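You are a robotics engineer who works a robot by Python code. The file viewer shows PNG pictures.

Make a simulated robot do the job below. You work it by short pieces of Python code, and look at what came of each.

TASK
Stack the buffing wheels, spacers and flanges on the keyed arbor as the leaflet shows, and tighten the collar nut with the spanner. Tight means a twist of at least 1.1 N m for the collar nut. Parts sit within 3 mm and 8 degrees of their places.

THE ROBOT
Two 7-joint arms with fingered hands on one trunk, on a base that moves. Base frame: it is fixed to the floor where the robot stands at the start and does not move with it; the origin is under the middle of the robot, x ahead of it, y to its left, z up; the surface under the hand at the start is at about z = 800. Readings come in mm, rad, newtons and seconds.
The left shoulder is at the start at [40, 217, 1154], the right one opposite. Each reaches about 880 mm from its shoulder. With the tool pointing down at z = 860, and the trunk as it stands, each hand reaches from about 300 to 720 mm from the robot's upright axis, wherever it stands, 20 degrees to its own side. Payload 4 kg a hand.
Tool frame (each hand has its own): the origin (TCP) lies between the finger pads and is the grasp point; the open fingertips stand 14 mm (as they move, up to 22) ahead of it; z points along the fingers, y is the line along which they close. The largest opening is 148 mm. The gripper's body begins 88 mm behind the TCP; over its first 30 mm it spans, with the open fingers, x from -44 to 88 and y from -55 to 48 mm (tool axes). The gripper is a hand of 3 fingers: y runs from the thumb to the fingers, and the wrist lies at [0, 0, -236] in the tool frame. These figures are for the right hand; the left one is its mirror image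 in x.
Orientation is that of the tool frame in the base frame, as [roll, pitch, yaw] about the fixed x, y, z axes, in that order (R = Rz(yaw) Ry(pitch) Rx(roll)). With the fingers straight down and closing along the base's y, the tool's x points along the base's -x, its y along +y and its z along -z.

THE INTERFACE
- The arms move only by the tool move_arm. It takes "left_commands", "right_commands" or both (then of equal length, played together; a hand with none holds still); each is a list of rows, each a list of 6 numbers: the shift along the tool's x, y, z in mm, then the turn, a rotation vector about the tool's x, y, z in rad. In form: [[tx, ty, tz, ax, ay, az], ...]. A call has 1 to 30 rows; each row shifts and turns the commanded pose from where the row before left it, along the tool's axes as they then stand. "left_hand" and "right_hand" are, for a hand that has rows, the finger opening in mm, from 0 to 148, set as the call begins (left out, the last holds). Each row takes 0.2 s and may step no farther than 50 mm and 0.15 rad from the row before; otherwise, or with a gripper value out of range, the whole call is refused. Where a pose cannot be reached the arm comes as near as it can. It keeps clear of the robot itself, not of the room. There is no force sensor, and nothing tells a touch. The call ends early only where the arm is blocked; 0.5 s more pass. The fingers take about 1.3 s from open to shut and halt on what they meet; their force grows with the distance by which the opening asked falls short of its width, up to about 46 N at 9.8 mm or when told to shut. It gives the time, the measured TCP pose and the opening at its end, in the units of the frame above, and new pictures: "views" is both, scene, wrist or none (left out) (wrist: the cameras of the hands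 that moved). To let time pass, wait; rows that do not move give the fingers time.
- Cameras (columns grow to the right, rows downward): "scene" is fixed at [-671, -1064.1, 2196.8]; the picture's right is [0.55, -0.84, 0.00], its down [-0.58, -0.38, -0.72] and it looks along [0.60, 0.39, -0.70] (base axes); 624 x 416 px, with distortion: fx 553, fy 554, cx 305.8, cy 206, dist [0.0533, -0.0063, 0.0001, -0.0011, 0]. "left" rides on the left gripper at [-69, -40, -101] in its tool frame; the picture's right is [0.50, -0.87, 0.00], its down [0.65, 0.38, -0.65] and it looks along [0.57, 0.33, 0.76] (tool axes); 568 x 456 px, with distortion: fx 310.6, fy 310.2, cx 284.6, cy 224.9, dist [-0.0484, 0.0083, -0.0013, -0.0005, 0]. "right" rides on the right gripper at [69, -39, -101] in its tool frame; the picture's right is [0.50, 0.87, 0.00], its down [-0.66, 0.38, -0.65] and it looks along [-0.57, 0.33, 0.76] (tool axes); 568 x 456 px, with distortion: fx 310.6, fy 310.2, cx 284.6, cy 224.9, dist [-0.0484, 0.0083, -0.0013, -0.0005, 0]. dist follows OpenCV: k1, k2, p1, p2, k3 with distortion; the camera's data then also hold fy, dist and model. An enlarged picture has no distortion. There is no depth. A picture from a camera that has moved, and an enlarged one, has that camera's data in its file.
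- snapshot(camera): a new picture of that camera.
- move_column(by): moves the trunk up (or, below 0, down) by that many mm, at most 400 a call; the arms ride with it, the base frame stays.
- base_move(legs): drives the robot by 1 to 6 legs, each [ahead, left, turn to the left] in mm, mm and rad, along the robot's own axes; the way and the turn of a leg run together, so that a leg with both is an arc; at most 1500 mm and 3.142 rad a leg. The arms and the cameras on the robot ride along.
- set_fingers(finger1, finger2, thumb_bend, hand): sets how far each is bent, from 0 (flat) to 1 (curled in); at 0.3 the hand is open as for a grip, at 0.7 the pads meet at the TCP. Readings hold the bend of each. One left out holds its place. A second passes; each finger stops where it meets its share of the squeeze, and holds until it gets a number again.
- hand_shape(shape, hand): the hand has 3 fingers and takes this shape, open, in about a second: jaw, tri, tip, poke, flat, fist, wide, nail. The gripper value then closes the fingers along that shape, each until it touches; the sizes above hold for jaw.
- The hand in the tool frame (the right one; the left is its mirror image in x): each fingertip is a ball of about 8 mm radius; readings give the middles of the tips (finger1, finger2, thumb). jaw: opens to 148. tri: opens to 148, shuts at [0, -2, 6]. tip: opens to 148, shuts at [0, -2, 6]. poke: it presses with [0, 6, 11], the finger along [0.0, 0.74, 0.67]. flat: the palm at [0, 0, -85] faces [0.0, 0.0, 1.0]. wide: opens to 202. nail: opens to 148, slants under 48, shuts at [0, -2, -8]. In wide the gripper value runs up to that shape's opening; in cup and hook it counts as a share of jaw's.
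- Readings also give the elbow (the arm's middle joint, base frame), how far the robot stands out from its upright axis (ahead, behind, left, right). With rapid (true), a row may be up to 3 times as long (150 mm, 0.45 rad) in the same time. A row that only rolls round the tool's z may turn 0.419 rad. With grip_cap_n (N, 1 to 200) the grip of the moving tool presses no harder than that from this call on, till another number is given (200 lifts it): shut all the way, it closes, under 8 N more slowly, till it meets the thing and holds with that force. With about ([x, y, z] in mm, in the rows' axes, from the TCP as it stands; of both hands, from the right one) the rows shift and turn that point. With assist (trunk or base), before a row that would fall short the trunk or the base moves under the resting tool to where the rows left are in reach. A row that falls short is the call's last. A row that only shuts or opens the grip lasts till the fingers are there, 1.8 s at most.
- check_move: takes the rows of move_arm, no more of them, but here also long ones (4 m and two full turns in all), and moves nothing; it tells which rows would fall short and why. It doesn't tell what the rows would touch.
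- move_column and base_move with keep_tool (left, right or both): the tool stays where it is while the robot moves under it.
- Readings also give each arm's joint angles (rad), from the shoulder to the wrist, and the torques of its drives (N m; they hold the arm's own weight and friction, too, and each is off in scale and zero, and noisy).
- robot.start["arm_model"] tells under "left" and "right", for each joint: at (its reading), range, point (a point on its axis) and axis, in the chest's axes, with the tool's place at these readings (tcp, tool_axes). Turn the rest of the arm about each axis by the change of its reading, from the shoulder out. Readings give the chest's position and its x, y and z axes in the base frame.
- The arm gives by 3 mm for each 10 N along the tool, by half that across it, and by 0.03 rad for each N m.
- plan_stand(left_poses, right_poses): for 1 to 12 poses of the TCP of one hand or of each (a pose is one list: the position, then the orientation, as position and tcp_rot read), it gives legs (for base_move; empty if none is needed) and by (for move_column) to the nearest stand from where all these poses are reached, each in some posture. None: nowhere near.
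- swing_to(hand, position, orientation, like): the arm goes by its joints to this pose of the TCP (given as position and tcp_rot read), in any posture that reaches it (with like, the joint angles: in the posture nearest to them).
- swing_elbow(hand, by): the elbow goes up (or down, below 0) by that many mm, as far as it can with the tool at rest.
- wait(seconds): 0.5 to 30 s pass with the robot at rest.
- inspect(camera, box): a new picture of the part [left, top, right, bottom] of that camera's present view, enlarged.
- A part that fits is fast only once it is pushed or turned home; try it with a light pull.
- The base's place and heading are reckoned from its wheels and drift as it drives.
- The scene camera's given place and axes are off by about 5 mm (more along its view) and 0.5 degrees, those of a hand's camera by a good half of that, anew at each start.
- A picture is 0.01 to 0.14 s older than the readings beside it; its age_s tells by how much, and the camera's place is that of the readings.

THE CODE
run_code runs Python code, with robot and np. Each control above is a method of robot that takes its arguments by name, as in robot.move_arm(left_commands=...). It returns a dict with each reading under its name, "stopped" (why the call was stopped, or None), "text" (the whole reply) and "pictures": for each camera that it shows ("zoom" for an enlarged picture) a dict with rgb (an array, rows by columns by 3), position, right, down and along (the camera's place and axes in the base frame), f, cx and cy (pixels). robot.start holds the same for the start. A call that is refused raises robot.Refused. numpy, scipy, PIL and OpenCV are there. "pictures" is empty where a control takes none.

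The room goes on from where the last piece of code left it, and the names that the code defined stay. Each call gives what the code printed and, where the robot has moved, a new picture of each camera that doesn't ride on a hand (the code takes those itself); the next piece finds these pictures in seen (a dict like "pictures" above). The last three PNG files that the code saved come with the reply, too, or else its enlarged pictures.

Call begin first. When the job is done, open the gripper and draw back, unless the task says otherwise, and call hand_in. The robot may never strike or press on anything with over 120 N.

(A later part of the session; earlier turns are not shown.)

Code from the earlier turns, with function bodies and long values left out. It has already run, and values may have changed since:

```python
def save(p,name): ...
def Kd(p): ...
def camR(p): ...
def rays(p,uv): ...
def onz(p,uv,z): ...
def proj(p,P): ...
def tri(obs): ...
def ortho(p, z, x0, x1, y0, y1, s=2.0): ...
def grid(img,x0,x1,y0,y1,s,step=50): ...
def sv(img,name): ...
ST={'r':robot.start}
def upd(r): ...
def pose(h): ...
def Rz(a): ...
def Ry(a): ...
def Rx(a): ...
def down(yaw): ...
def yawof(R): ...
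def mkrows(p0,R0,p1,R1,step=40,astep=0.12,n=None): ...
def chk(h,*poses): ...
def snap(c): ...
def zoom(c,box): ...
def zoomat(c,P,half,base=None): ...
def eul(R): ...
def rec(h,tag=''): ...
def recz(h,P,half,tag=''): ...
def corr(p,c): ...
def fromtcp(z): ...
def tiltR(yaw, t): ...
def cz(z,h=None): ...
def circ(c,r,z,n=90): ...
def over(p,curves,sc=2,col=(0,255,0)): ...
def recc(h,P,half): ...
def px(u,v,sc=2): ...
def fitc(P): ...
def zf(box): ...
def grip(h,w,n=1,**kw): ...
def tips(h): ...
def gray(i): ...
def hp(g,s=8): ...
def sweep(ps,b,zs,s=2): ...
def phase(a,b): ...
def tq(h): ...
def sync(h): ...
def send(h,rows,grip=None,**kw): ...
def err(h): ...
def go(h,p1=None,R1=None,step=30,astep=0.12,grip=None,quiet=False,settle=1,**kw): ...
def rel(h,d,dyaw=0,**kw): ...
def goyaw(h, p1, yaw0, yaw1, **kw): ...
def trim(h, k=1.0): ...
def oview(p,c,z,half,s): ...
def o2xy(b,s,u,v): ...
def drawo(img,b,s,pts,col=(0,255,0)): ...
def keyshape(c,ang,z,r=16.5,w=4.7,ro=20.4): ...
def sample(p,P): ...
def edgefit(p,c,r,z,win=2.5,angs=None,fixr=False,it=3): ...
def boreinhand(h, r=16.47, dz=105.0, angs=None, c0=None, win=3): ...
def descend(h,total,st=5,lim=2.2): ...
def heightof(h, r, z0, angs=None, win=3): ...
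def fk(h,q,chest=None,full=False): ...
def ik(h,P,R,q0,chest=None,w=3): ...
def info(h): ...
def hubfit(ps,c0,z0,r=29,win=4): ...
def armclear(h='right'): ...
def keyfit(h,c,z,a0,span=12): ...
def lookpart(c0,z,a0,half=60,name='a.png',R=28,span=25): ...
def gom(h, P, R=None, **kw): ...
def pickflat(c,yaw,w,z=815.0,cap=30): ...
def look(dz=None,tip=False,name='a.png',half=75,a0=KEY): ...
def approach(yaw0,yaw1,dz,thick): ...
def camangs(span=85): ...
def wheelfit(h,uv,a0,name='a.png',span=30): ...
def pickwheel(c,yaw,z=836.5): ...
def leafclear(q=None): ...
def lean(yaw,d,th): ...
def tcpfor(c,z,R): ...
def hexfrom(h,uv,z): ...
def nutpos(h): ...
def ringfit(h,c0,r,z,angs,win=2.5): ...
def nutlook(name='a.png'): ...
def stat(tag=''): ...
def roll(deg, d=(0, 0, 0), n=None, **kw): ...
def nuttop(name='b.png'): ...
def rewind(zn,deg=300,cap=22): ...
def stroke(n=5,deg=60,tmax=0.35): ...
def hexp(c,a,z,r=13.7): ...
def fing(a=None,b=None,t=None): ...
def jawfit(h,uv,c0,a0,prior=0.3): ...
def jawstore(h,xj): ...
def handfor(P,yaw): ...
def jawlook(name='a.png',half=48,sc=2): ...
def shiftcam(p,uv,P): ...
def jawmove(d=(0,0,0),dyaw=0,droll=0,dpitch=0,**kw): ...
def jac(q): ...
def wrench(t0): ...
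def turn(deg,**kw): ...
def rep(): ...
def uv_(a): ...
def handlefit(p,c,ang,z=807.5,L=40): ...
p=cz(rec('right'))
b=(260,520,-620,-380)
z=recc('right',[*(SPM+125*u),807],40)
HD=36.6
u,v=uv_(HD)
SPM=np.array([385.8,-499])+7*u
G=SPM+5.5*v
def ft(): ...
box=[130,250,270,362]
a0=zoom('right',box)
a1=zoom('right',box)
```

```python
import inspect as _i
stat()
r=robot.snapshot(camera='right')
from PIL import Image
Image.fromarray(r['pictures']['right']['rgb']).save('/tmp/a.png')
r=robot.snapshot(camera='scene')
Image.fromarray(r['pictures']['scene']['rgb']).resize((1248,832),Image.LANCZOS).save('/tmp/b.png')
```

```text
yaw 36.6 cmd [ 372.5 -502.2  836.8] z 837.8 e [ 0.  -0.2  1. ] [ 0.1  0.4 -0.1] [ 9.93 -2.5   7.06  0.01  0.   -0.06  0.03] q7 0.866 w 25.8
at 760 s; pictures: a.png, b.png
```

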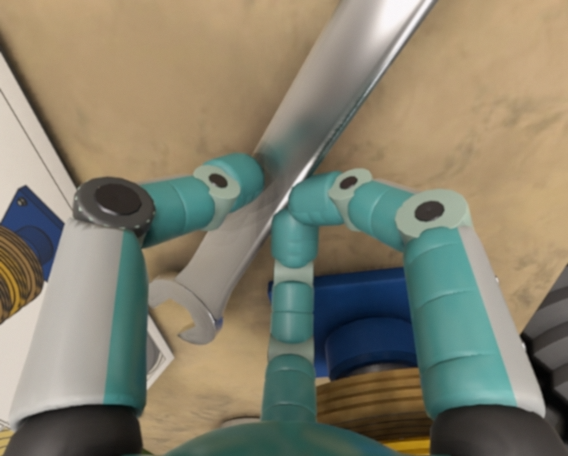

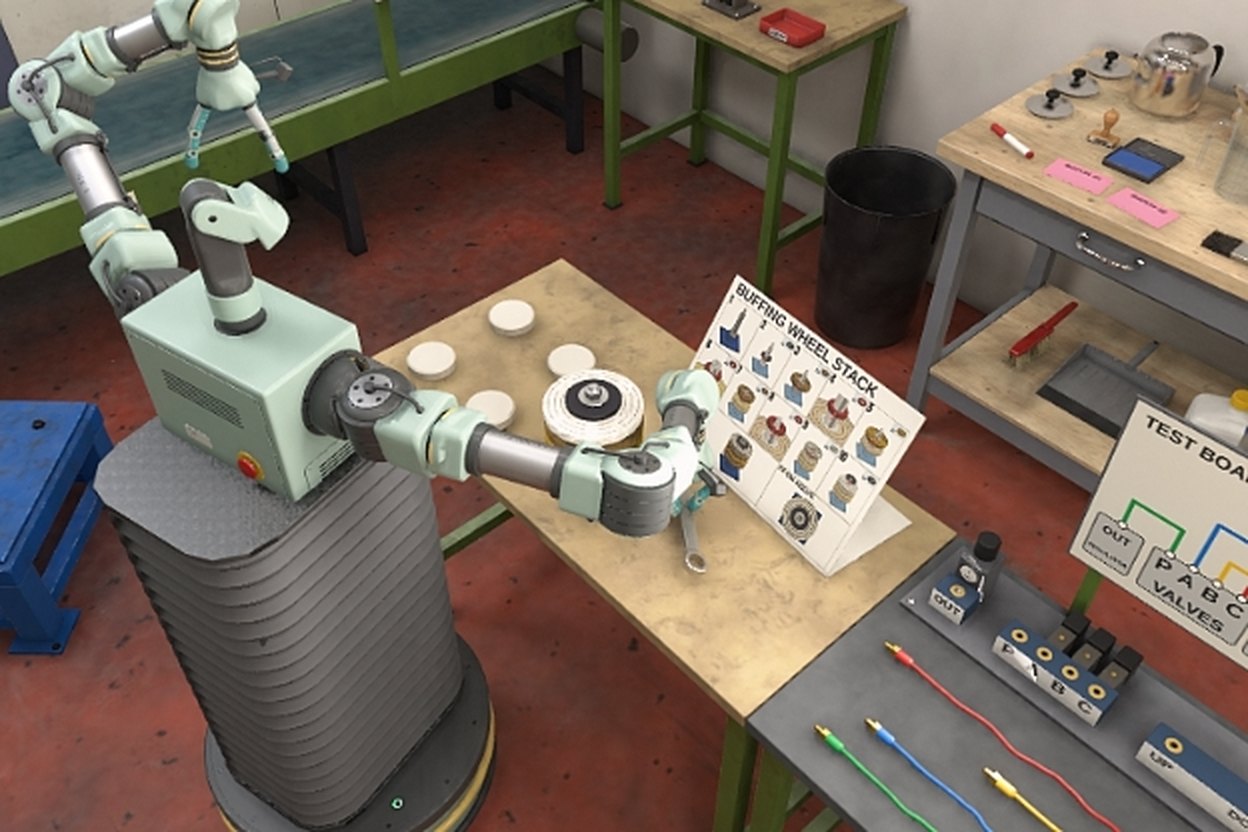

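```python
r=robot.wait(seconds=0.5)
print([k for k in r.keys()])
print(r['text'][:1800])
def fingL(a=None,b=None,t=None):
    kw={}
    if a is not None: kw['finger1']=a
    if b is not None: kw['finger2']=b
    if t is not None: kw['thumb_bend']=t
    r=robot.set_fingers(hand='left',**kw); upd(r); return r
for a,t in [(0.45,0.45),(0.5,0.55),(0.55,0.62),(0.58,0.66),(0.6,0.7),(0.55,0.75),(0.5,0.8),(0.5,0.85)]:
    fingL(a,a,t); print(a,t,np.round(tips('left'),1).tolist())
fingL(0.5,0.5,0.5)
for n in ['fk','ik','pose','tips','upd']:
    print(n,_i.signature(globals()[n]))
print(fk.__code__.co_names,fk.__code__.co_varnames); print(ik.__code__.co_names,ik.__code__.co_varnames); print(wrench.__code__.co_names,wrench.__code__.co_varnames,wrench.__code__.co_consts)
print(robot.start['arm_model']['left'])
```

```text
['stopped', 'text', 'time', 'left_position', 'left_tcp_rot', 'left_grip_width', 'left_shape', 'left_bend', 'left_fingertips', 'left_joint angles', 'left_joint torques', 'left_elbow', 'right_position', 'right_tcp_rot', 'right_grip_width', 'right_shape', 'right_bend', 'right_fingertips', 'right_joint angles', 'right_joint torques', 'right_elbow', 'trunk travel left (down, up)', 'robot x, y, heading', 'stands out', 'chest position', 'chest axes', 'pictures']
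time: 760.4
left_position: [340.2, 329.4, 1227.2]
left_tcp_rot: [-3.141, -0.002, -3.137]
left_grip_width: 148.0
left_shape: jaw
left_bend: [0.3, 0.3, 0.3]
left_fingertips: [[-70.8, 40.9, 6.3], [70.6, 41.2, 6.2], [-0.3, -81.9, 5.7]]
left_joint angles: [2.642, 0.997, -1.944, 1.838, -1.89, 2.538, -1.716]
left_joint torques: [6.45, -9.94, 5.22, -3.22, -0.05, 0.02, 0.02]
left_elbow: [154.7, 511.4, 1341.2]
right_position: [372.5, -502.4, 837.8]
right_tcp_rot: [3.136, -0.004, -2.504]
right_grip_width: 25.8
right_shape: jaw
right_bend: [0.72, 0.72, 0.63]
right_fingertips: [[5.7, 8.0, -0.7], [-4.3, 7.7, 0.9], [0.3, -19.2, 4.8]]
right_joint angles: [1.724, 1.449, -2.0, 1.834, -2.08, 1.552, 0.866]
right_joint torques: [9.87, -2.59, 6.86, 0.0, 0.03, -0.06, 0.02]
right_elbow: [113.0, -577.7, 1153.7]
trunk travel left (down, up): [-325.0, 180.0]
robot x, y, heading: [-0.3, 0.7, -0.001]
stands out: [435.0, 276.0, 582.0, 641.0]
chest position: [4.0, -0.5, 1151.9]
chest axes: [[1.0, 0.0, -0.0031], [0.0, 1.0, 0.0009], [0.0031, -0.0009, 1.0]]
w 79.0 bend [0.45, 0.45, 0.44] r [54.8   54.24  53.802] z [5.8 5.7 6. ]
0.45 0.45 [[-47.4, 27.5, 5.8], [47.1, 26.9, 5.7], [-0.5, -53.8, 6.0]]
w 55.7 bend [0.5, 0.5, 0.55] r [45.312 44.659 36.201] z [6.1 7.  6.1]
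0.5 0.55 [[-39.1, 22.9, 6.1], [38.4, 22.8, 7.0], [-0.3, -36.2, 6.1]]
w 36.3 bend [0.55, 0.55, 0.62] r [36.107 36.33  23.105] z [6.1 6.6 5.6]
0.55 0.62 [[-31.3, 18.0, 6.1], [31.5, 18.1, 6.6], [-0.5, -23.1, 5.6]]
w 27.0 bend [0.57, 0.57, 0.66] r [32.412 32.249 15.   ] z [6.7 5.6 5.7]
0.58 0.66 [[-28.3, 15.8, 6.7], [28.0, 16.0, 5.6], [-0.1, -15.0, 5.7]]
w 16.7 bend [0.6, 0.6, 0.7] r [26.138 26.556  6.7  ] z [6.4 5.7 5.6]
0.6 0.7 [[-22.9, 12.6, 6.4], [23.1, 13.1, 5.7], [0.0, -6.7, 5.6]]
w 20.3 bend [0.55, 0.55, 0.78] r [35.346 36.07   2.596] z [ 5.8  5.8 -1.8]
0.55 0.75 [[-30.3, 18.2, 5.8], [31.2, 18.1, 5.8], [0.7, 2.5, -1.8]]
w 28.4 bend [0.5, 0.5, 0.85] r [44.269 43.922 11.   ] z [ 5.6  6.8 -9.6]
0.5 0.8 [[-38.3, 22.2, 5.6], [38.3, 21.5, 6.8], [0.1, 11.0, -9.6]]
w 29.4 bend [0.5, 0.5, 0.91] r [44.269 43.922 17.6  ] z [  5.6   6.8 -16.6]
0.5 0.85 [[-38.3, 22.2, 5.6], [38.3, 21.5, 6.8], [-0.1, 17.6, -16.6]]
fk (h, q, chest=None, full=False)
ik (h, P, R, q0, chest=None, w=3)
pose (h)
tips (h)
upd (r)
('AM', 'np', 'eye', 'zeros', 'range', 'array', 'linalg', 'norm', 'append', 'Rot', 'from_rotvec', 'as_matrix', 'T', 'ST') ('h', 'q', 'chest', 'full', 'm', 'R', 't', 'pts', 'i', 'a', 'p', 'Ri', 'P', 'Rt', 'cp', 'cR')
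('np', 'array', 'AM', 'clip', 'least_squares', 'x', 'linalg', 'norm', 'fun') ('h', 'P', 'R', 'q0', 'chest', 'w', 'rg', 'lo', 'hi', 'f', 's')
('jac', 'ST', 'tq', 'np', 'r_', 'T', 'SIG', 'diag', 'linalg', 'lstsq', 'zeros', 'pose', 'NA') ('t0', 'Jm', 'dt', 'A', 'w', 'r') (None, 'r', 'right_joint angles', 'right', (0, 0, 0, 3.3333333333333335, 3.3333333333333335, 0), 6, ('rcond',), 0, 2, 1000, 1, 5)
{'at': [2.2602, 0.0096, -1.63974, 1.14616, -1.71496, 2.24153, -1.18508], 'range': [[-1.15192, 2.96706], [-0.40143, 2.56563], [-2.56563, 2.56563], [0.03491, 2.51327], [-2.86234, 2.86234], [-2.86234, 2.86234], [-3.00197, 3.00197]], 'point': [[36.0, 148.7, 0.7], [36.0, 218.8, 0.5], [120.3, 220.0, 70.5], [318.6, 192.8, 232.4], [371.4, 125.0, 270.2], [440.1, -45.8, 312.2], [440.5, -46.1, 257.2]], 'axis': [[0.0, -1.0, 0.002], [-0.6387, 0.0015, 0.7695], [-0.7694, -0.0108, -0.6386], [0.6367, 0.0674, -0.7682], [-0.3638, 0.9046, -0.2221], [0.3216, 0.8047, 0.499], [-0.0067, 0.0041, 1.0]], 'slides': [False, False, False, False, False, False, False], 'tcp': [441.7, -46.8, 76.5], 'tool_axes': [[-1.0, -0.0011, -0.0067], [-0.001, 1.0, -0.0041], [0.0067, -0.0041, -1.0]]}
at 770 s; pictures: scene
```

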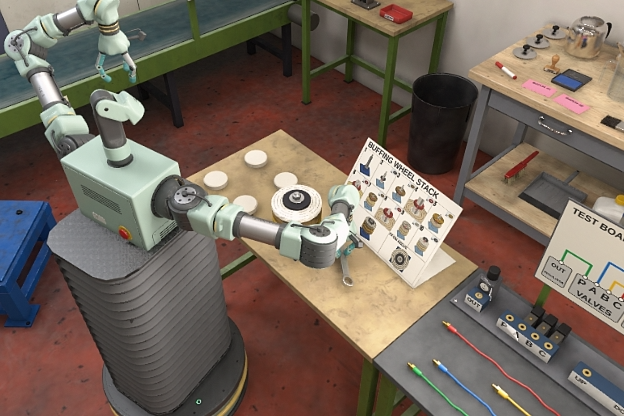

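```python
def flat(phi,roll_=0,pitch=0):
    # hand level, pointing to dir phi, thumb up; pitch>0 points down; roll about tool z
    p=np.radians(phi); R=np.array([[np.sin(p),-np.cos(p),0],[0,0,-1],[np.cos(p),np.sin(p),0]]).T
    from scipy.spatial.transform import Rotation as Rot
    return R@Rot.from_rotvec([-np.radians(pitch),0,0]).as_matrix()@Rot.from_rotvec([0,0,np.radians(roll_)]).as_matrix()
print(np.round(flat(-90,0,30),2)); print(np.round(lean(180,270,20),2))
ql=np.array(ST['r']['left_joint angles'])
def tryik(h,P,R,q):
    o=ik(h,np.array(P,float),R,q)
    qq=o[0]; f=fk(h,qq,full=True)
    print(np.round(P),np.round(qq,2),round(float(o[1]),2),'elbow',np.round(f[2][3]) if len(f)>2 else None)
    return qq
q=ql
for P,R in [((450,150,1100),flat(-90,0,45)),((520,50,950),flat(-90)),((520,-30,950),flat(-90)),((520,-100,1020),flat(-70)),((500,-207,1000),flat(-45)),((520,-230,1000),flat(-55)),((520,-30,1000),flat(-90,0)),((520,-30,1000),flat(-90,90)),((520,-30,1000),flat(-90,180)),((520,-130,850),flat(-105,180,45))]:
    q=tryik('left',P,R,q)
print(chk('left',((450,150,1100),flat(-90,0,45)),((520,50,950),flat(-90)),((520,-100,1020),flat(-70)),((500,-207,1000),flat(-45))))
```

```text
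[[-1.   -0.    0.  ]
 [-0.    0.5  -0.87]
 [ 0.   -0.87 -0.5 ]]
[[ 1.   -0.    0.  ]
 [-0.   -0.94  0.34]
 [ 0.   -0.34 -0.94]]
[ 450  150 1100] [ 2.18  0.95 -2.05  1.87 -0.93  1.14 -1.28] 0.0 elbow [ 240.  500. 1274.]
[520  50 950] [ 1.47  0.68 -2.11  1.45  0.21  1.11 -2.64] 0.0 elbow [ 338.  427. 1108.]
[520 -30 950] [ 1.45  0.54 -2.06  1.47  0.35  0.92 -2.65] 0.0 elbow [ 363.  383. 1098.]
[ 520 -100 1020] [ 1.15  0.55 -1.43  1.89 -0.03 -0.11 -1.85] 0.0 elbow [ 341.  383. 1023.]
[ 500 -207 1000] [ 1.05  0.13 -1.52  1.94 -0.08 -1.14 -1.45] 0.0 elbow [357. 236. 970.]
[ 520 -230 1000] [ 1.09  0.15 -1.49  1.79 -0.13 -0.75 -1.56] 0.0 elbow [365. 241. 984.]
[ 520  -30 1000] [ 1.2   0.63 -1.47  1.56 -0.34  0.75 -1.96] 0.0 elbow [ 333.  409. 1042.]
[ 520  -30 1000] [ 0.7   0.33 -0.51  1.58 -1.57  1.28 -2.95] 5.45 elbow [285. 324. 901.]
[ 520  -30 1000] [ 1.32  0.63 -1.67  1.56 -2.81 -0.75 -1.79] 0.01 elbow [ 343.  409. 1073.]
[ 520 -130  850] [ 1.71 -0.02 -2.43  1.16 -2.81 -0.79 -1.56] 0.0 elbow [ 405.  193. 1180.]
every row is in reach
left fingertips at the last pose, as now bent (base frame): [[527.0, -183.0, 978.0], [472.0, -237.0, 977.0], [499.0, -210.0, 1045.0]]
{'stopped': None, 'text': 'every row is in reach\nleft fingertips at the last pose, as now bent (base frame): [[527.0, -183.0, 978.0], [472.0, -237.0, 977.0], [499.0, -210.0, 1045.0]]', 'every row is in reach': '', 'left fingertips at the last pose, as now bent (base frame)': [[527.0, -183.0, 978.0], [472.0, -237.0, 977.0], [499.0, -210.0, 1045.0]], 'pictures': {}}
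at 770 s; pictures: scene
```

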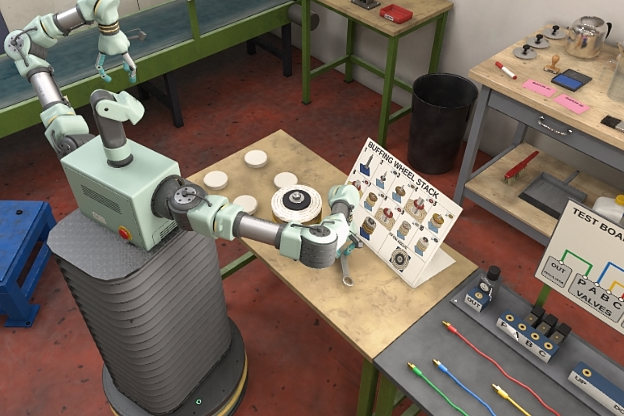

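```python
h='right'
c=chk(h,((372,-502,1050),down(36.6)),((430,-120,1050),down(36.6)),((460,-30,930),down(60)),((460,-30,930),down(120)),((460,-30,930),down(180)),((460,-30,930),lean(180,270,20)))
go(h,np.array([372.5,-502.2,900]),down(36.6),step=12,quiet=True); print(np.round(tips(h),1).tolist(),armclear())
go(h,np.array([372.5,-502.2,1050]),down(36.6),step=18,quiet=True); print(np.round(tips(h),1).tolist(),armclear()); stat()
save(snap('right'),'a.png')
```

```text
every row is in reach
right fingertips at the last pose, as now bent (base frame): [[464.0, -37.0, 928.0], [453.0, -38.0, 927.0], [458.0, -10.0, 932.0]]
w 25.8 bend [0.72, 0.72, 0.63] r [ 9.823  8.819 19.202] z [-0.7  0.9  4.8]
[[5.7, 8.0, -0.7], [-4.3, 7.7, 0.9], [0.3, -19.2, 4.8]] 204
w 25.4 bend [0.72, 0.72, 0.63] r [ 9.823  8.559 19.202] z [-0.7  0.3  4.8]
[[5.7, 8.0, -0.7], [-4.3, 7.4, 0.3], [0.3, -19.2, 4.8]] 316
 yaw 36.6 cmd [ 372.5 -502.2 1050. ] z 1051.2 e [ 0.3 -0.1  1.2] [ 0.1  0.4 -0.1] [ 10.18 -10.17   6.69  -1.1   -0.06  -0.01  -0.01] q7 0.393 w 25.4
at 774 s; pictures: scene, a.png
```

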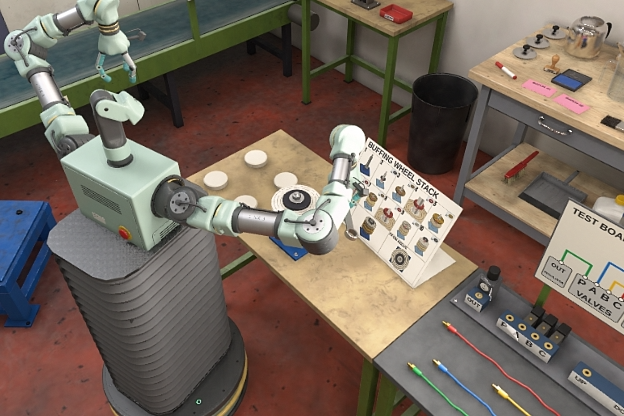

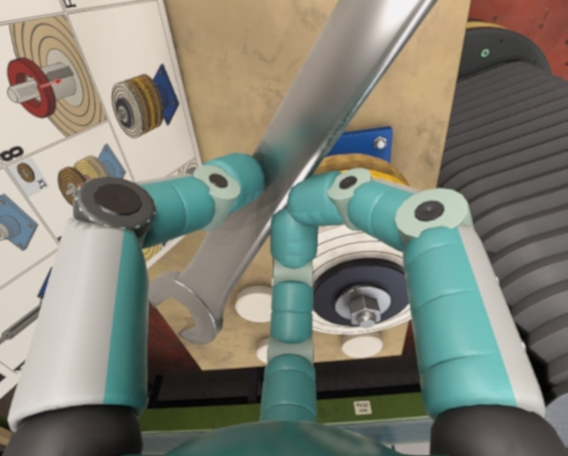

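```python
go(h,np.array([400,-340,1055.]),down(36.6),step=20,quiet=True)
go(h,np.array([470,-60,1050.]),down(60),step=22,astep=0.06,quiet=True); print(np.round(tips(h),1).tolist(),armclear())
go(h,np.array([475,-30,940.]),down(90),step=18,astep=0.07,quiet=True); print(np.round(tips(h),1).tolist(),armclear()); stat()
print(ST['r']['right_joint angles'],ST['r']['right_elbow'])
save(snap('right'),'a.png')
```

```text
w 19.3 bend [0.65, 0.65, 0.64] r [17.014 17.813 18.1  ] z [6.3 5.5 5.7]
[[14.5, 8.9, 6.3], [-15.6, 8.6, 5.5], [0.1, -18.1, 5.7]] 230
w 19.3 bend [0.65, 0.65, 0.64] r [17.014 17.813 18.1  ] z [6.3 5.5 5.7]
[[14.5, 8.9, 6.3], [-15.6, 8.6, 5.5], [0.1, -18.1, 5.7]] 181
 yaw 90.0 cmd [475. -30. 940.] z 941.0 e [-0.9 -1.9  1. ] [-0.2  0.3  0. ] [18.44  0.29  6.14 -0.62  0.02 -0.14 -0.02] q7 0.824 w 19.3
[1.681, 0.314, -1.642, 1.724, -2.054, 1.836, 0.824] [393.4, -301.7, 1191.8]
at 783 s; pictures: scene, a.png
```

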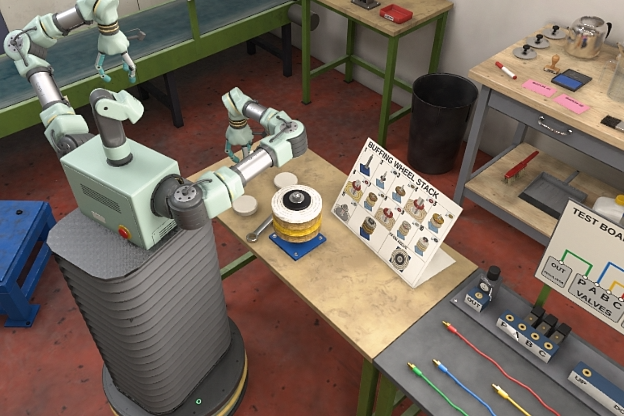

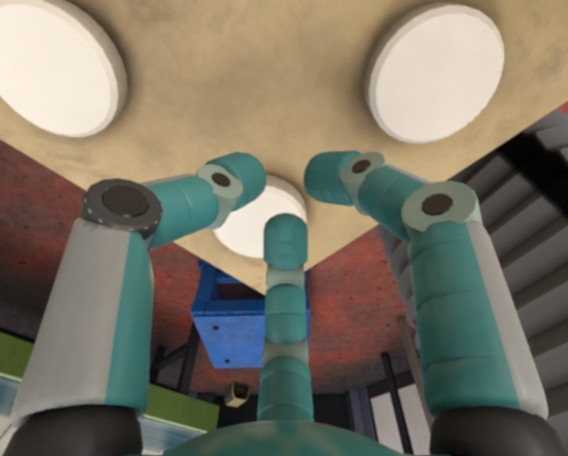

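```python
z=zoom('scene',[190,150,350,270]); save(z,'a.png')
grip(h,148)
go(h,np.array([440,-110,1010.]),down(170),step=25,quiet=True); stat(); print(armclear())
p=rec(h); save(p,'b.png')
z=zoom('scene',[190,150,350,270]); save(z,'c.png')
```

```text
yaw 170.0 cmd [ 440. -110. 1010.] z 1010.3 e [-0.  -1.   0.3] [-0.2  0.2  0.2] [17.48 -1.63  5.84 -2.09  0.02 -0.01  0.03] q7 -0.588 w 147.4
243
at 788 s; pictures: scene, a.png, b.png, c.png
```

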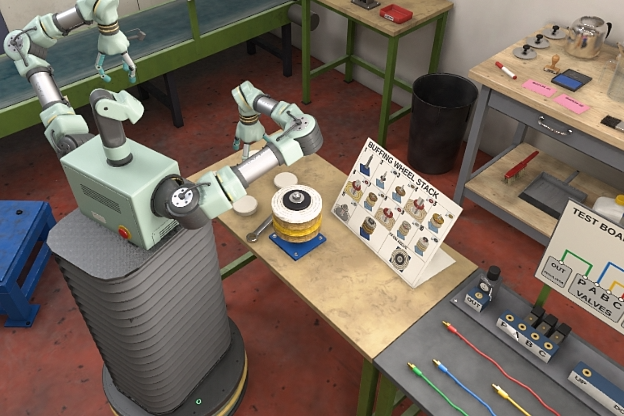

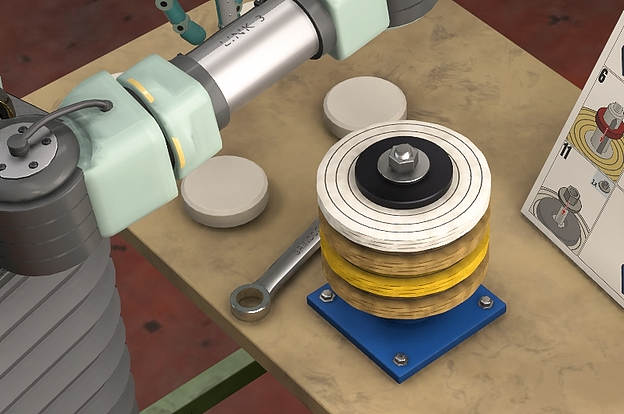

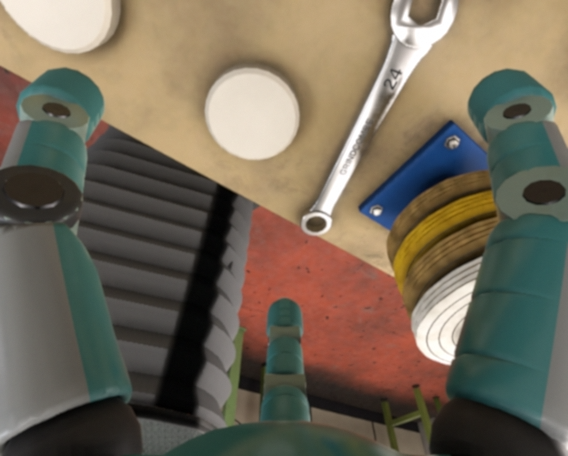

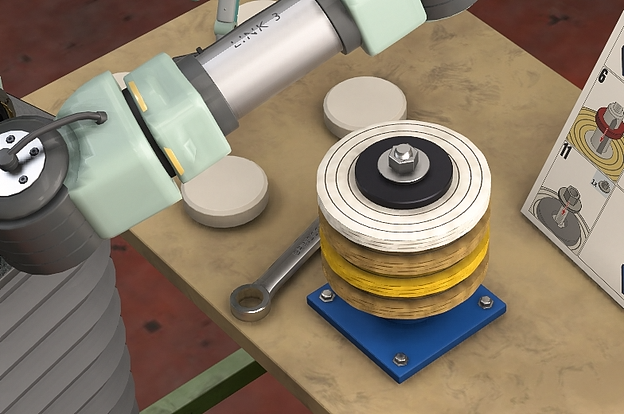

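```python
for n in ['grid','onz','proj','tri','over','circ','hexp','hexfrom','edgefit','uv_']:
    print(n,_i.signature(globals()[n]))
go(h,np.array([470,-150,1010.]),down(190),step=25,quiet=True); stat(); print(armclear())
p=rec(h); save(p,'b.png')
o=ortho(p,807,240,640,-400,0,2.0)
print(type(o), getattr(o,'shape',None))
P_a=p
try:
    sv(grid(o,240,640,-400,0,2.0),'a.png')
except Exception as e:
    print(e); sv(o,'a.png')
z=recc(h,np.array([370,-337,1003.]),40); save(z,'c.png')
```

```text
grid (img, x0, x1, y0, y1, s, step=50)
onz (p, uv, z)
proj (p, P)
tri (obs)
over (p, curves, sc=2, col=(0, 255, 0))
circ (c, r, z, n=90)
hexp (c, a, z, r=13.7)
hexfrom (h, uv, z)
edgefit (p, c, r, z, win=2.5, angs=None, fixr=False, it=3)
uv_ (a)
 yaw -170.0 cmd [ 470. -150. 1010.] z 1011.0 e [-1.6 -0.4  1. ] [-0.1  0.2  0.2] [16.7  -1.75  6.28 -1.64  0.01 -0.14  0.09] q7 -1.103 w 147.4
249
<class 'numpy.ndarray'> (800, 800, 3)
at 790 s; pictures: scene, b.png, a.png, c.png
```

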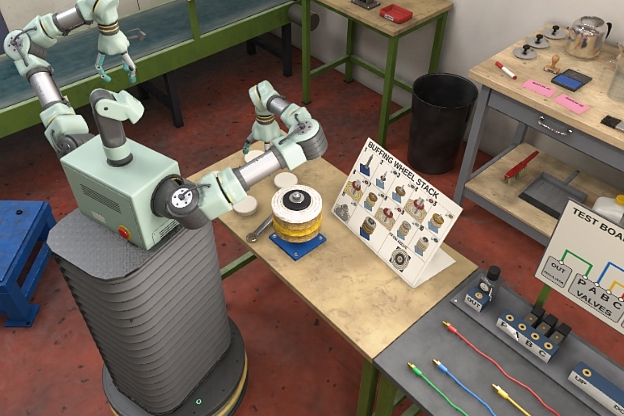

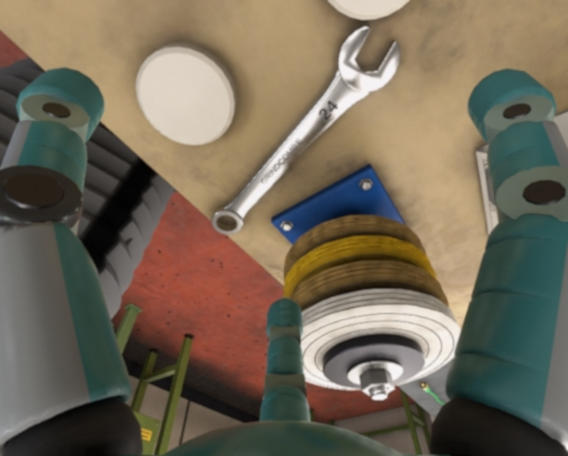

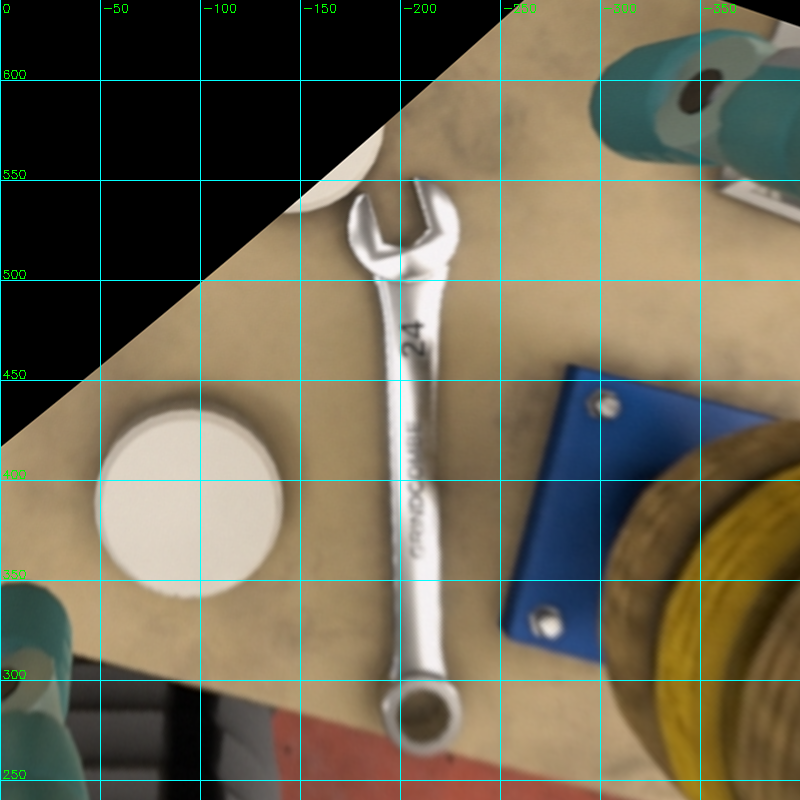

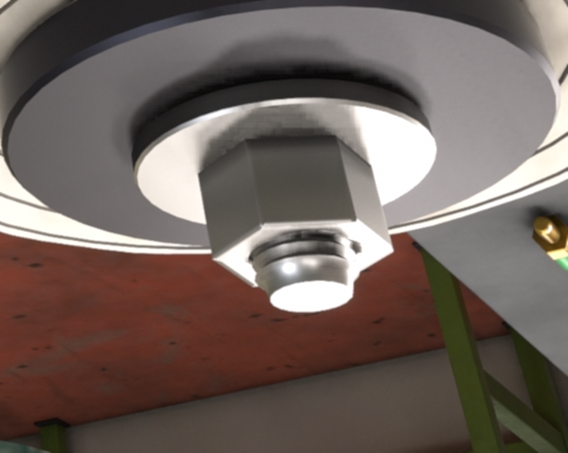

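```python
from scipy.spatial.transform import Rotation as Rot
LB0=np.array([541,-360,800.]);LB1=np.array([397,-756,800.]);LT0=np.array([682,-405,1070.])
def dleaf(P):
    u=(LB1-LB0);Lu=np.linalg.norm(u);u=u/Lu; v=LT0-LB0; v=v-u*(v@u); Lv=np.linalg.norm(v); v/=Lv
    d=P-LB0; a=np.clip(d@u,0,Lu); b=np.clip(d@v,0,Lv)
    return np.linalg.norm(d-np.outer(a,u)-np.outer(b,v),axis=1)
def dstack(P):
    r=np.hypot(P[:,0]-370,P[:,1]+337.25)
    d1=np.hypot(np.maximum(r-80,0),np.maximum(P[:,2]-991,0)); d2=np.hypot(np.maximum(r-22,0),np.maximum(P[:,2]-1015,0))
    return np.minimum(d1,d2)
def armpts(h,q):
    f=fk(h,q,full=True); pts=np.array(f[2]); tcp=f[0]; R=f[1]
    ch=list(pts[1:])+[tcp-88*R[:,2]]
    return np.vstack([np.linspace(a,b,8) for a,b in zip(ch[:-1],ch[1:])])
def clr(h,q):
    P=armpts(h,q); return dict(stack=int(dstack(P).min()),leaf=int(dleaf(P).min()),z=int(P[:,2].min()))
def tryik(h,P,R,q):
    o=ik(h,np.array(P,float),R,q); qq=o[0]; f=fk(h,qq,full=True)
    print(h[0],np.round(P),np.round(qq,2),round(float(o[1]),1),'elb',np.round(f[2][3]),clr(h,qq)); return qq
qr=np.array(ST['r']['right_joint angles']); ql=np.array(ST['r']['left_joint angles'])
print(np.round(fk('right',qr,full=True)[2])); print(clr('right',qr))
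print('left')
q=ql
for P,R in [((420,100,1100),down(-60)),((404,-100,1000),down(-120)),((404,-206,900),down(-178)),((404,-206,815),down(-178)),((480,-100,870),down(-120)),((490,-20,880),down(-45)),((490,-20,880),lean(-45,45,40))]:
    q=tryik('left',P,R,q)
tryik('left',(490,-20,880),lean(-30,60,40),q);tryik('left',(490,-20,880),lean(-60,30,30),q)
print('right')
q=qr
for P,R in [((450,-150,1050),down(120)),((480,-100,1000),flat(45,0,60)),((536,-66,880),flat(45,0,50)),((500,-100,1060),flat(33,0,30)),((430,-450,1080),flat(33,0,20)),((471,-493,1000),flat(33)),((434,-512,1000),flat(20)),((350,-540,1000),flat(0,0,20)),((195,-665,830),flat(-14,0,55))]:
    q=tryik('right',P,R,q)
tryik('right',(286,-503,1000),flat(-27),q)
```

```text
[[  40. -143. 1155.]
 [  40. -214. 1155.]
 [ 124. -275. 1190.]
 [ 337. -395. 1269.]
 [ 397. -323. 1269.]
 [ 466. -148. 1249.]
 [ 466. -148. 1194.]]
{'stack': 171, 'leaf': 320, 'z': 1101}
left
l [ 420  100 1100] [ 2.28  0.45 -1.94  1.86 -1.47  1.67 -1.88] 0.0 elb [ 307.  354. 1367.] {'stack': 410, 'leaf': 576, 'z': 1154}
l [ 404 -100 1000] [ 2.08 -0.08 -1.92  1.62 -1.46  1.43 -2.56] 0.0 elb [ 362.  163. 1321.] {'stack': 186, 'leaf': 383, 'z': 1088}
l [ 404 -206  900] [ 2.   -0.35 -2.1   1.66 -1.62  0.98 -2.95] 74.2 elb [ 351.   70. 1279.] {'stack': 81, 'leaf': 309, 'z': 973}
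l [ 404 -206  815] [ 1.78 -0.35 -2.17  1.58 -1.78  0.98 -2.95] 64.7 elb [ 371.   71. 1208.] {'stack': 85, 'leaf': 274, 'z': 898}
l [ 480 -100  870] [ 1.82 -0.16 -2.13  1.33 -1.5   1.27 -2.7 ] 0.0 elb [ 390.  136. 1225.] {'stack': 181, 'leaf': 302, 'z': 958}
l [490 -20 880] [ 1.88  0.03 -2.17  1.52 -1.51  1.21 -1.41] 0.0 elb [ 394.  207. 1248.] {'stack': 259, 'leaf': 376, 'z': 968}
l [490 -20 880] [ 1.65  0.18 -2.12  1.11 -0.9   1.44 -2.23] 0.0 elb [ 404.  259. 1168.] {'stack': 311, 'leaf': 403, 'z': 947}
l [490 -20 880] [ 1.68  0.29 -2.11  1.34 -0.83  1.11 -1.87] 0.0 elb [ 397.  301. 1178.] {'stack': 315, 'leaf': 412, 'z': 947}
l [490 -20 880] [ 1.7   0.07 -2.13  1.08 -1.09  1.54 -2.37] 0.0 elb [ 406.  222. 1184.] {'stack': 294, 'leaf': 387, 'z': 956}
right
r [ 450 -150 1050] [ 2.02  0.62 -1.77  1.88 -1.79  1.85  0.1 ] 0.0 elb [ 327. -401. 1287.] {'stack': 192, 'leaf': 343, 'z': 1138}
r [ 480 -100 1000] [ 1.93  0.76 -1.86  2.17 -2.02  1.14  0.39] 0.0 elb [ 309. -445. 1247.] {'stack': 164, 'leaf': 332, 'z': 1076}
r [536 -66 880] [ 1.65  0.67 -2.    2.01 -2.48  0.78  0.74] 0.0 elb [ 344. -418. 1166.] {'stack': 99, 'leaf': 283, 'z': 947}
r [ 500 -100 1060] [ 1.86  0.91 -1.83  2.44 -2.81  1.1   1.07] 0.0 elb [ 280. -483. 1218.] {'stack': 166, 'leaf': 342, 'z': 1104}
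r [ 430 -450 1080] [ 2.01  1.88 -1.85  1.97 -1.13  0.81 -0.97] 0.0 elb [ -31. -571. 1114.] {'stack': 142, 'leaf': 257, 'z': 1110}
r [ 471 -493 1000] [ 1.76  1.67 -2.27  1.6   0.31  0.91 -2.57] 0.0 elb [  32. -579. 1135.] {'stack': 125, 'leaf': 160, 'z': 999}
r [ 434 -512 1000] [ 1.78  1.87 -2.23  1.83  0.55  0.62 -2.7 ] 0.0 elb [ -38. -570. 1121.] {'stack': 126, 'leaf': 197, 'z': 999}
r [ 350 -540 1000] [ 1.56  2.17 -1.85  2.23  0.87 -0.16 -2.51] 0.0 elb [-142. -531. 1150.] {'stack': 152, 'leaf': 282, 'z': 1030}
r [ 195 -665  830] [ 0.82  2.07 -1.84  1.85  0.49  0.08 -2.02] 0.0 elb [ -73. -548. 1252.] {'stack': 306, 'leaf': 289, 'z': 902}
r [ 286 -503 1000] [ 1.94  2.4  -2.52  2.46 -0.78 -0.84 -1.02] 33.2 elb [-192. -473. 1040.] {'stack': 139, 'leaf': 321, 'z': 971}
at 790 s; pictures: none, as the robot has not moved
```

```python
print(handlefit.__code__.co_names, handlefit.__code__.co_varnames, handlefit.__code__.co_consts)
print(handlefit(P_a,np.array([404,-206.]),2.3))
for c in [(393,-94),(576,-144)]:
    try: print(edgefit(P_a,np.array(c,float),43,825))
    except Exception as e: print(e)
fing(0.5,0.5,0.5)
go(h,np.array([425,-190,1000.]),down(182.3),step=25,quiet=True)
go(h,np.array([425,-195,880.]),down(182.3),step=20,quiet=True); stat(); print(clr(h,np.array(ST['r']['right_joint angles'])))
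p=rec(h); save(p,'b.png'); print(handlefit(p,np.array([404,-206.]),2.3))
sv(grid(ortho(p,807,270,560,-290,-120,3.0),270,560,-290,-120,3.0,step=20),'a.png')
z=zoom('scene',[200,120,350,250]); save(z,'c.png')
```

```text
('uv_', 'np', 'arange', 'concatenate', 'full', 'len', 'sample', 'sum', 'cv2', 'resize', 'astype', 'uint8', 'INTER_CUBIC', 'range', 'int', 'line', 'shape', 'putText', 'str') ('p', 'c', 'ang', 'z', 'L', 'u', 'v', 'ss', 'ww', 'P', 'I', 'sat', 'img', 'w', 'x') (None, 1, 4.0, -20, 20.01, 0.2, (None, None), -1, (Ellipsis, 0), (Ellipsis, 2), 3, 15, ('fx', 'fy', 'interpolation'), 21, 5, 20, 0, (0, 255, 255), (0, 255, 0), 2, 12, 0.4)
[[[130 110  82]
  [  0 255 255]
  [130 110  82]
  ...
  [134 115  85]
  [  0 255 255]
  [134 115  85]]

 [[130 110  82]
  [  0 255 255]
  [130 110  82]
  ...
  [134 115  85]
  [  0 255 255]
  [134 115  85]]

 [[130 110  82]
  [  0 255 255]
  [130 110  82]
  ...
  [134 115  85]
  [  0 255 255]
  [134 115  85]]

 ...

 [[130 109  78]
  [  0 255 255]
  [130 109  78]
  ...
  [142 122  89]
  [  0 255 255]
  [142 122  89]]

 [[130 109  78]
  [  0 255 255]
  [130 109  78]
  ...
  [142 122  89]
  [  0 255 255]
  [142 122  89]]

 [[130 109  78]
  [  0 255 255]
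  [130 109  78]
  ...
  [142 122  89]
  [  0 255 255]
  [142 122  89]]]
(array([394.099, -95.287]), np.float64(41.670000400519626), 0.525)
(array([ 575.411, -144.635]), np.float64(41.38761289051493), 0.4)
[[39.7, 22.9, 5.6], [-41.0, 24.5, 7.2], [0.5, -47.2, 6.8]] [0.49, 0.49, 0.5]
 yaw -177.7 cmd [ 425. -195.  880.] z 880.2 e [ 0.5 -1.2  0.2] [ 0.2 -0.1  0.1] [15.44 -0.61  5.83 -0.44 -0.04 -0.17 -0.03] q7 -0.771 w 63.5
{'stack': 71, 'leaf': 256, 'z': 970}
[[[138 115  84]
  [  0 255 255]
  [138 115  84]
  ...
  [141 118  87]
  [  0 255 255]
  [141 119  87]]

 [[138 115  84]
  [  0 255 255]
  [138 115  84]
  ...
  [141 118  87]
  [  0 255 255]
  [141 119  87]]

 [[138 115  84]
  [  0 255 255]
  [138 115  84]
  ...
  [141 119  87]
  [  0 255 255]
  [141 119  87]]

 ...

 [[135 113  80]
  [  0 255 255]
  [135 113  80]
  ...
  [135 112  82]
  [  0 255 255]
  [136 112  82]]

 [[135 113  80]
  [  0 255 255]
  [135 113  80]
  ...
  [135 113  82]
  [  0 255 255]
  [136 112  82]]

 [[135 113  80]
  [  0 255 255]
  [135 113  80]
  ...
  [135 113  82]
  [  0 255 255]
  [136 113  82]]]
at 794 s; pictures: scene, b.png, a.png, c.png
```

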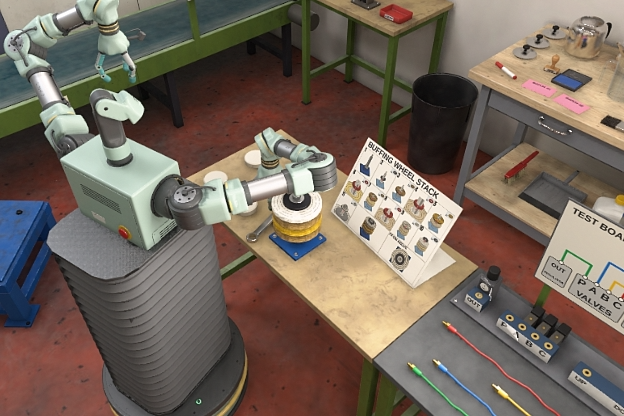

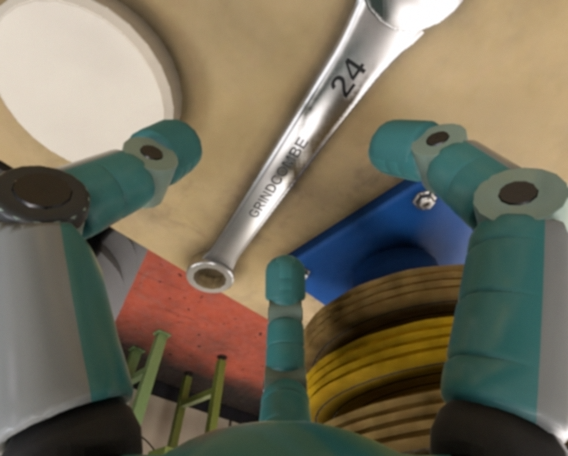

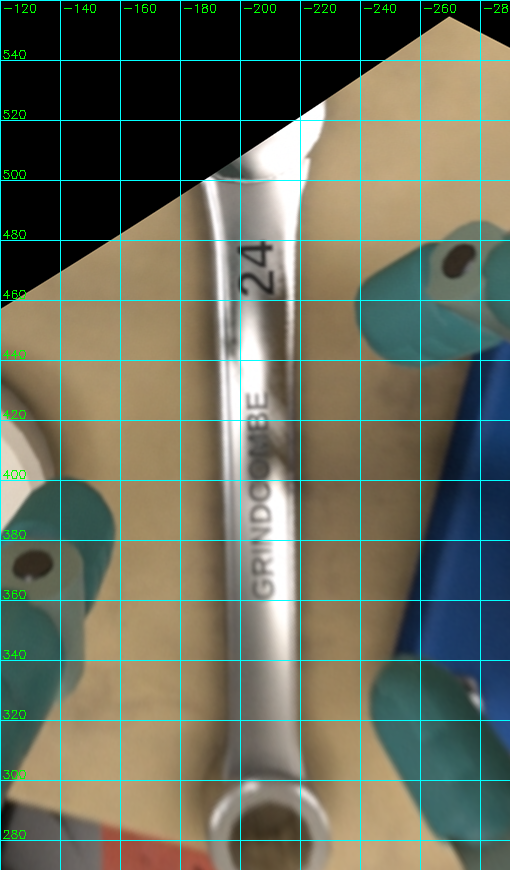

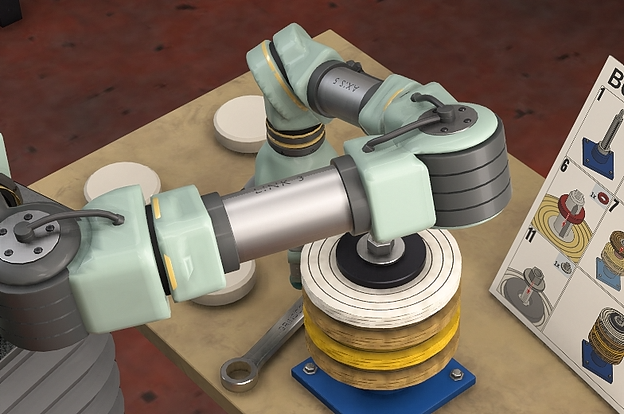

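```python
print(ST['r']['right_elbow'],armclear(),ST['r']['right_joint angles'])
r=robot.swing_elbow(hand='right',by=50); upd(r); print(r['right_elbow'],armclear(),r['right_joint angles'],r['stopped'])
go(h,np.array([418,-204.5,845.]),down(180.8),step=15,quiet=True); stat(); print(ST['r']['right_elbow'],armclear())
go(h,np.array([418,-204.5,828.]),down(180.8),step=10,quiet=True); stat(); print(ST['r']['right_elbow'],armclear())
p=rec(h); save(p,'b.png')
z=zoom('scene',[200,120,350,250]); save(z,'c.png')
```

```text
[320.0, -447.8, 1185.3] 138 [1.714, 0.763, -1.894, 2.084, -2.058, 1.578, -0.771]
[325.7, -429.3, 1233.8] 159 [1.895, 0.695, -2.157, 2.082, -1.901, 1.328, -0.681] None
 yaw -179.2 cmd [ 418.  -204.5  845. ] z 844.2 e [-0.2 -0.7 -0.8] [-0.  -0.   0.2] [15.43 -1.    5.43  0.18 -0.06 -0.12  0.05] q7 -0.616 w 63.5
[327.6, -435.5, 1208.8] 127
 yaw -179.2 cmd [ 418.  -204.5  828. ] z 827.1 e [ 0.1 -0.3 -0.9] [-0.   0.1  0.1] [15.38 -2.02  5.44  0.04 -0.05 -0.16  0.06] q7 -0.595 w 63.5
[329.0, -435.2, 1200.4] 115
at 797 s; pictures: scene, b.png, c.png
```

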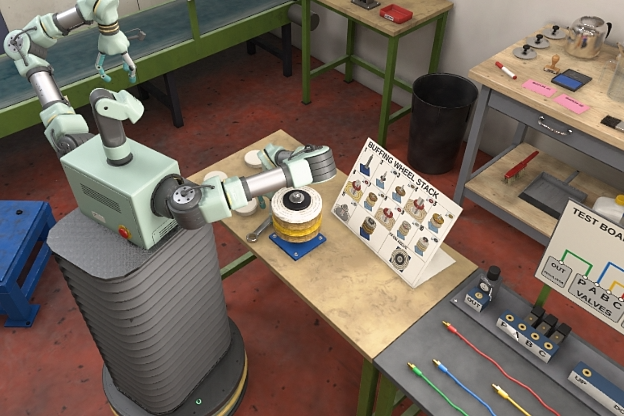

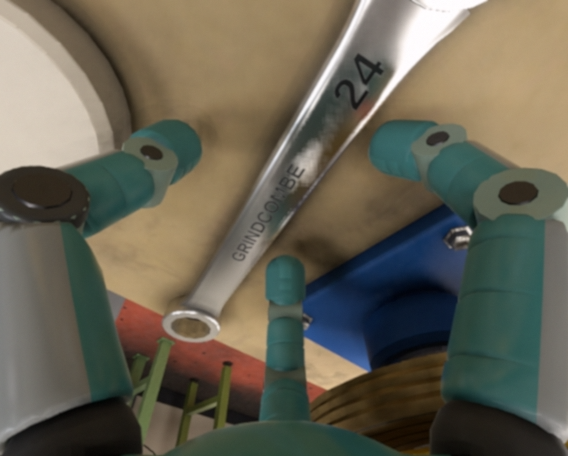

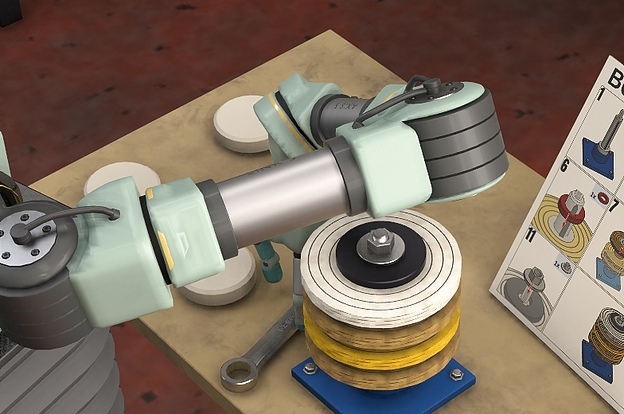

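```python
r=robot.swing_elbow(hand='right',by=30); upd(r); print(r['right_elbow'],armclear(),r['right_joint angles'],r['stopped'])
grip_rows=[[0,0,0,0,0,0]]
r=robot.move_arm(right_commands=grip_rows,grip_cap_n=30); upd(r)
fing(None,None,0.585)
go(h,np.array([418,-204.3,818.]),down(180.8),step=6,quiet=True); stat()
go(h,np.array([418,-204.3,814.3]),down(180.8),step=3,quiet=True); stat()
save(rec(h),'a.png')
fing(None,None,0.75); stat()
save(rec(h),'b.png')
```

```text
[335.2, -420.0, 1228.4] 124 [1.887, 0.646, -2.344, 2.08, -1.923, 1.108, -0.536] None
[[40.2, 22.4, 5.7], [-39.5, 22.8, 5.8], [0.2, -30.0, 6.2]] [0.5, 0.5, 0.58]
 yaw -179.2 cmd [ 418.  -204.3  818. ] z 819.0 e [ 0.2 -1.1  1. ] [-0.   0.1  0.2] [15.64 -1.14  4.64 -0.21 -0.05 -0.13  0.02] q7 -0.532 w 50.7
 yaw -179.2 cmd [ 418.  -204.3  814.3] z 814.1 e [ 1.2 -1.3 -0.2] [-0.   0.1  0.2] [15.64 -0.97  5.35 -0.22 -0.06 -0.01  0.  ] q7 -0.555 w 51.0
[[40.2, 25.2, 6.1], [-40.5, 25.7, 5.7], [0.1, -2.8, 4.2]] [0.49, 0.49, 0.7]
 yaw -179.2 cmd [ 418.  -204.3  814.3] z 819.6 e [ 1.2 -0.9  5.3] [-0.1 -0.   0.2] [12.75 -1.57  2.94 -0.01  0.13 -0.32  0.06] q7 -0.564 w 34.0
at 802 s; pictures: scene, a.png, b.png
```

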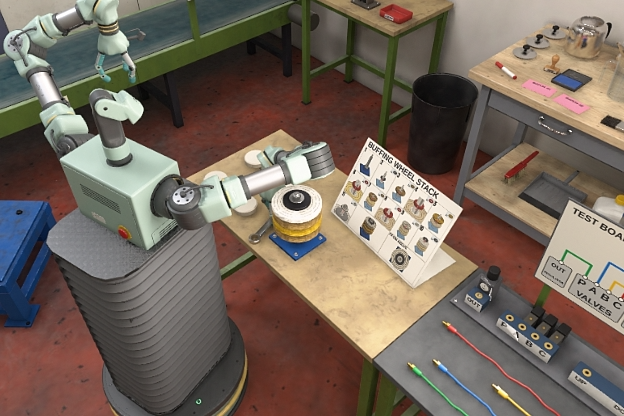

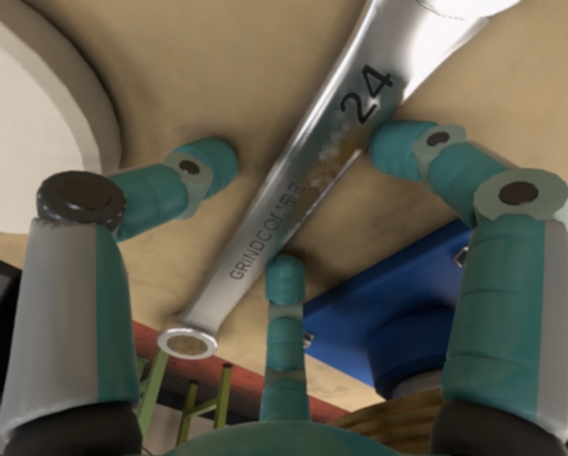

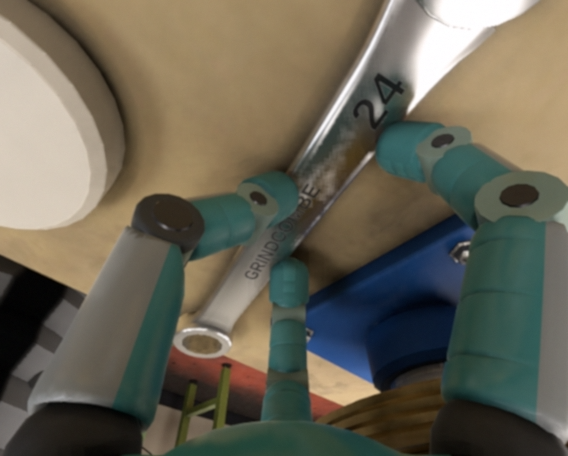

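```python
fing(None,None,0.585); sync(h); stat()
go(h,np.array([425,-195,900.]),down(180.8),step=15,quiet=True)
r=robot.hand_shape(shape='nail',hand='right'); upd(r); print(np.round(tips(h),1).tolist(), r['right_grip_width'])
ims=[]
for w in [48,40,34,24,14]:
    grip(h,w); print(w,ST['r']['right_grip_width'],ST['r']['right_bend'],np.round(tips(h),1).tolist())
    if w in (34,14): ims.append(zoom('right',[130,100,440,340])['rgb'])
sv(np.hstack(ims),'a.png')
grip(h,40)
```

```text
[[43.6, 34.9, 4.9], [-39.2, 23.3, 5.7], [0.0, -25.3, 4.6]] [0.45, 0.5, 0.6]
 yaw -179.0 cmd [ 416.9 -205.3  816.1] z 816.1 e [0. 0. 0.] [0. 0. 0.] [15.29 -1.36  4.87 -0.24  0.1  -0.07 -0.01] q7 -0.555 w 58.7
w 138.6 bend [0.31, 0.3, 0.33] r [81.02  82.161 80.2  ] z [5.9 6.1 6.5]
[[70.4, 40.1, 5.9], [-71.2, 41.0, 6.1], [-0.1, -80.2, 6.5]] 138.6
w 48.4 bend [0.61, 0.61, 0.49] r [31.71  31.447 32.301] z [-8.3 -7.9 -8. ]
48 48.4 [0.61, 0.61, 0.49] [[27.2, 16.3, -8.3], [-27.8, 14.7, -7.9], [0.3, -32.3, -8.0]]
w 38.9 bend [0.65, 0.66, 0.53] r [25.417 25.069 26.1  ] z [-9.7 -8.5 -9.2]
40 38.9 [0.65, 0.66, 0.53] [[21.9, 12.9, -9.7], [-21.9, 12.2, -8.5], [-0.1, -26.1, -9.2]]
w 33.9 bend [0.66, 0.67, 0.54] r [23.907 23.67  25.405] z [-9.4 -9.6 -8.8]
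34 33.9 [0.66, 0.67, 0.54] [[20.5, 12.3, -9.4], [-20.1, 12.5, -9.6], [-0.5, -25.4, -8.8]]
w 23.3 bend [0.7, 0.7, 0.57] r [18.436 18.707 19.704] z [-8.5 -9.1 -9.1]
24 23.3 [0.7, 0.7, 0.57] [[16.2, 8.8, -8.5], [-16.4, 9.0, -9.1], [0.4, -19.7, -9.1]]
w 13.2 bend [0.72, 0.72, 0.59] r [13.515 13.842 14.409] z [-7.6 -8.4 -7.5]
14 13.2 [0.72, 0.72, 0.59] [[11.5, 7.1, -7.6], [-12.0, 6.9, -8.4], [0.5, -14.4, -7.5]]
at 813 s; pictures: scene, a.png
```

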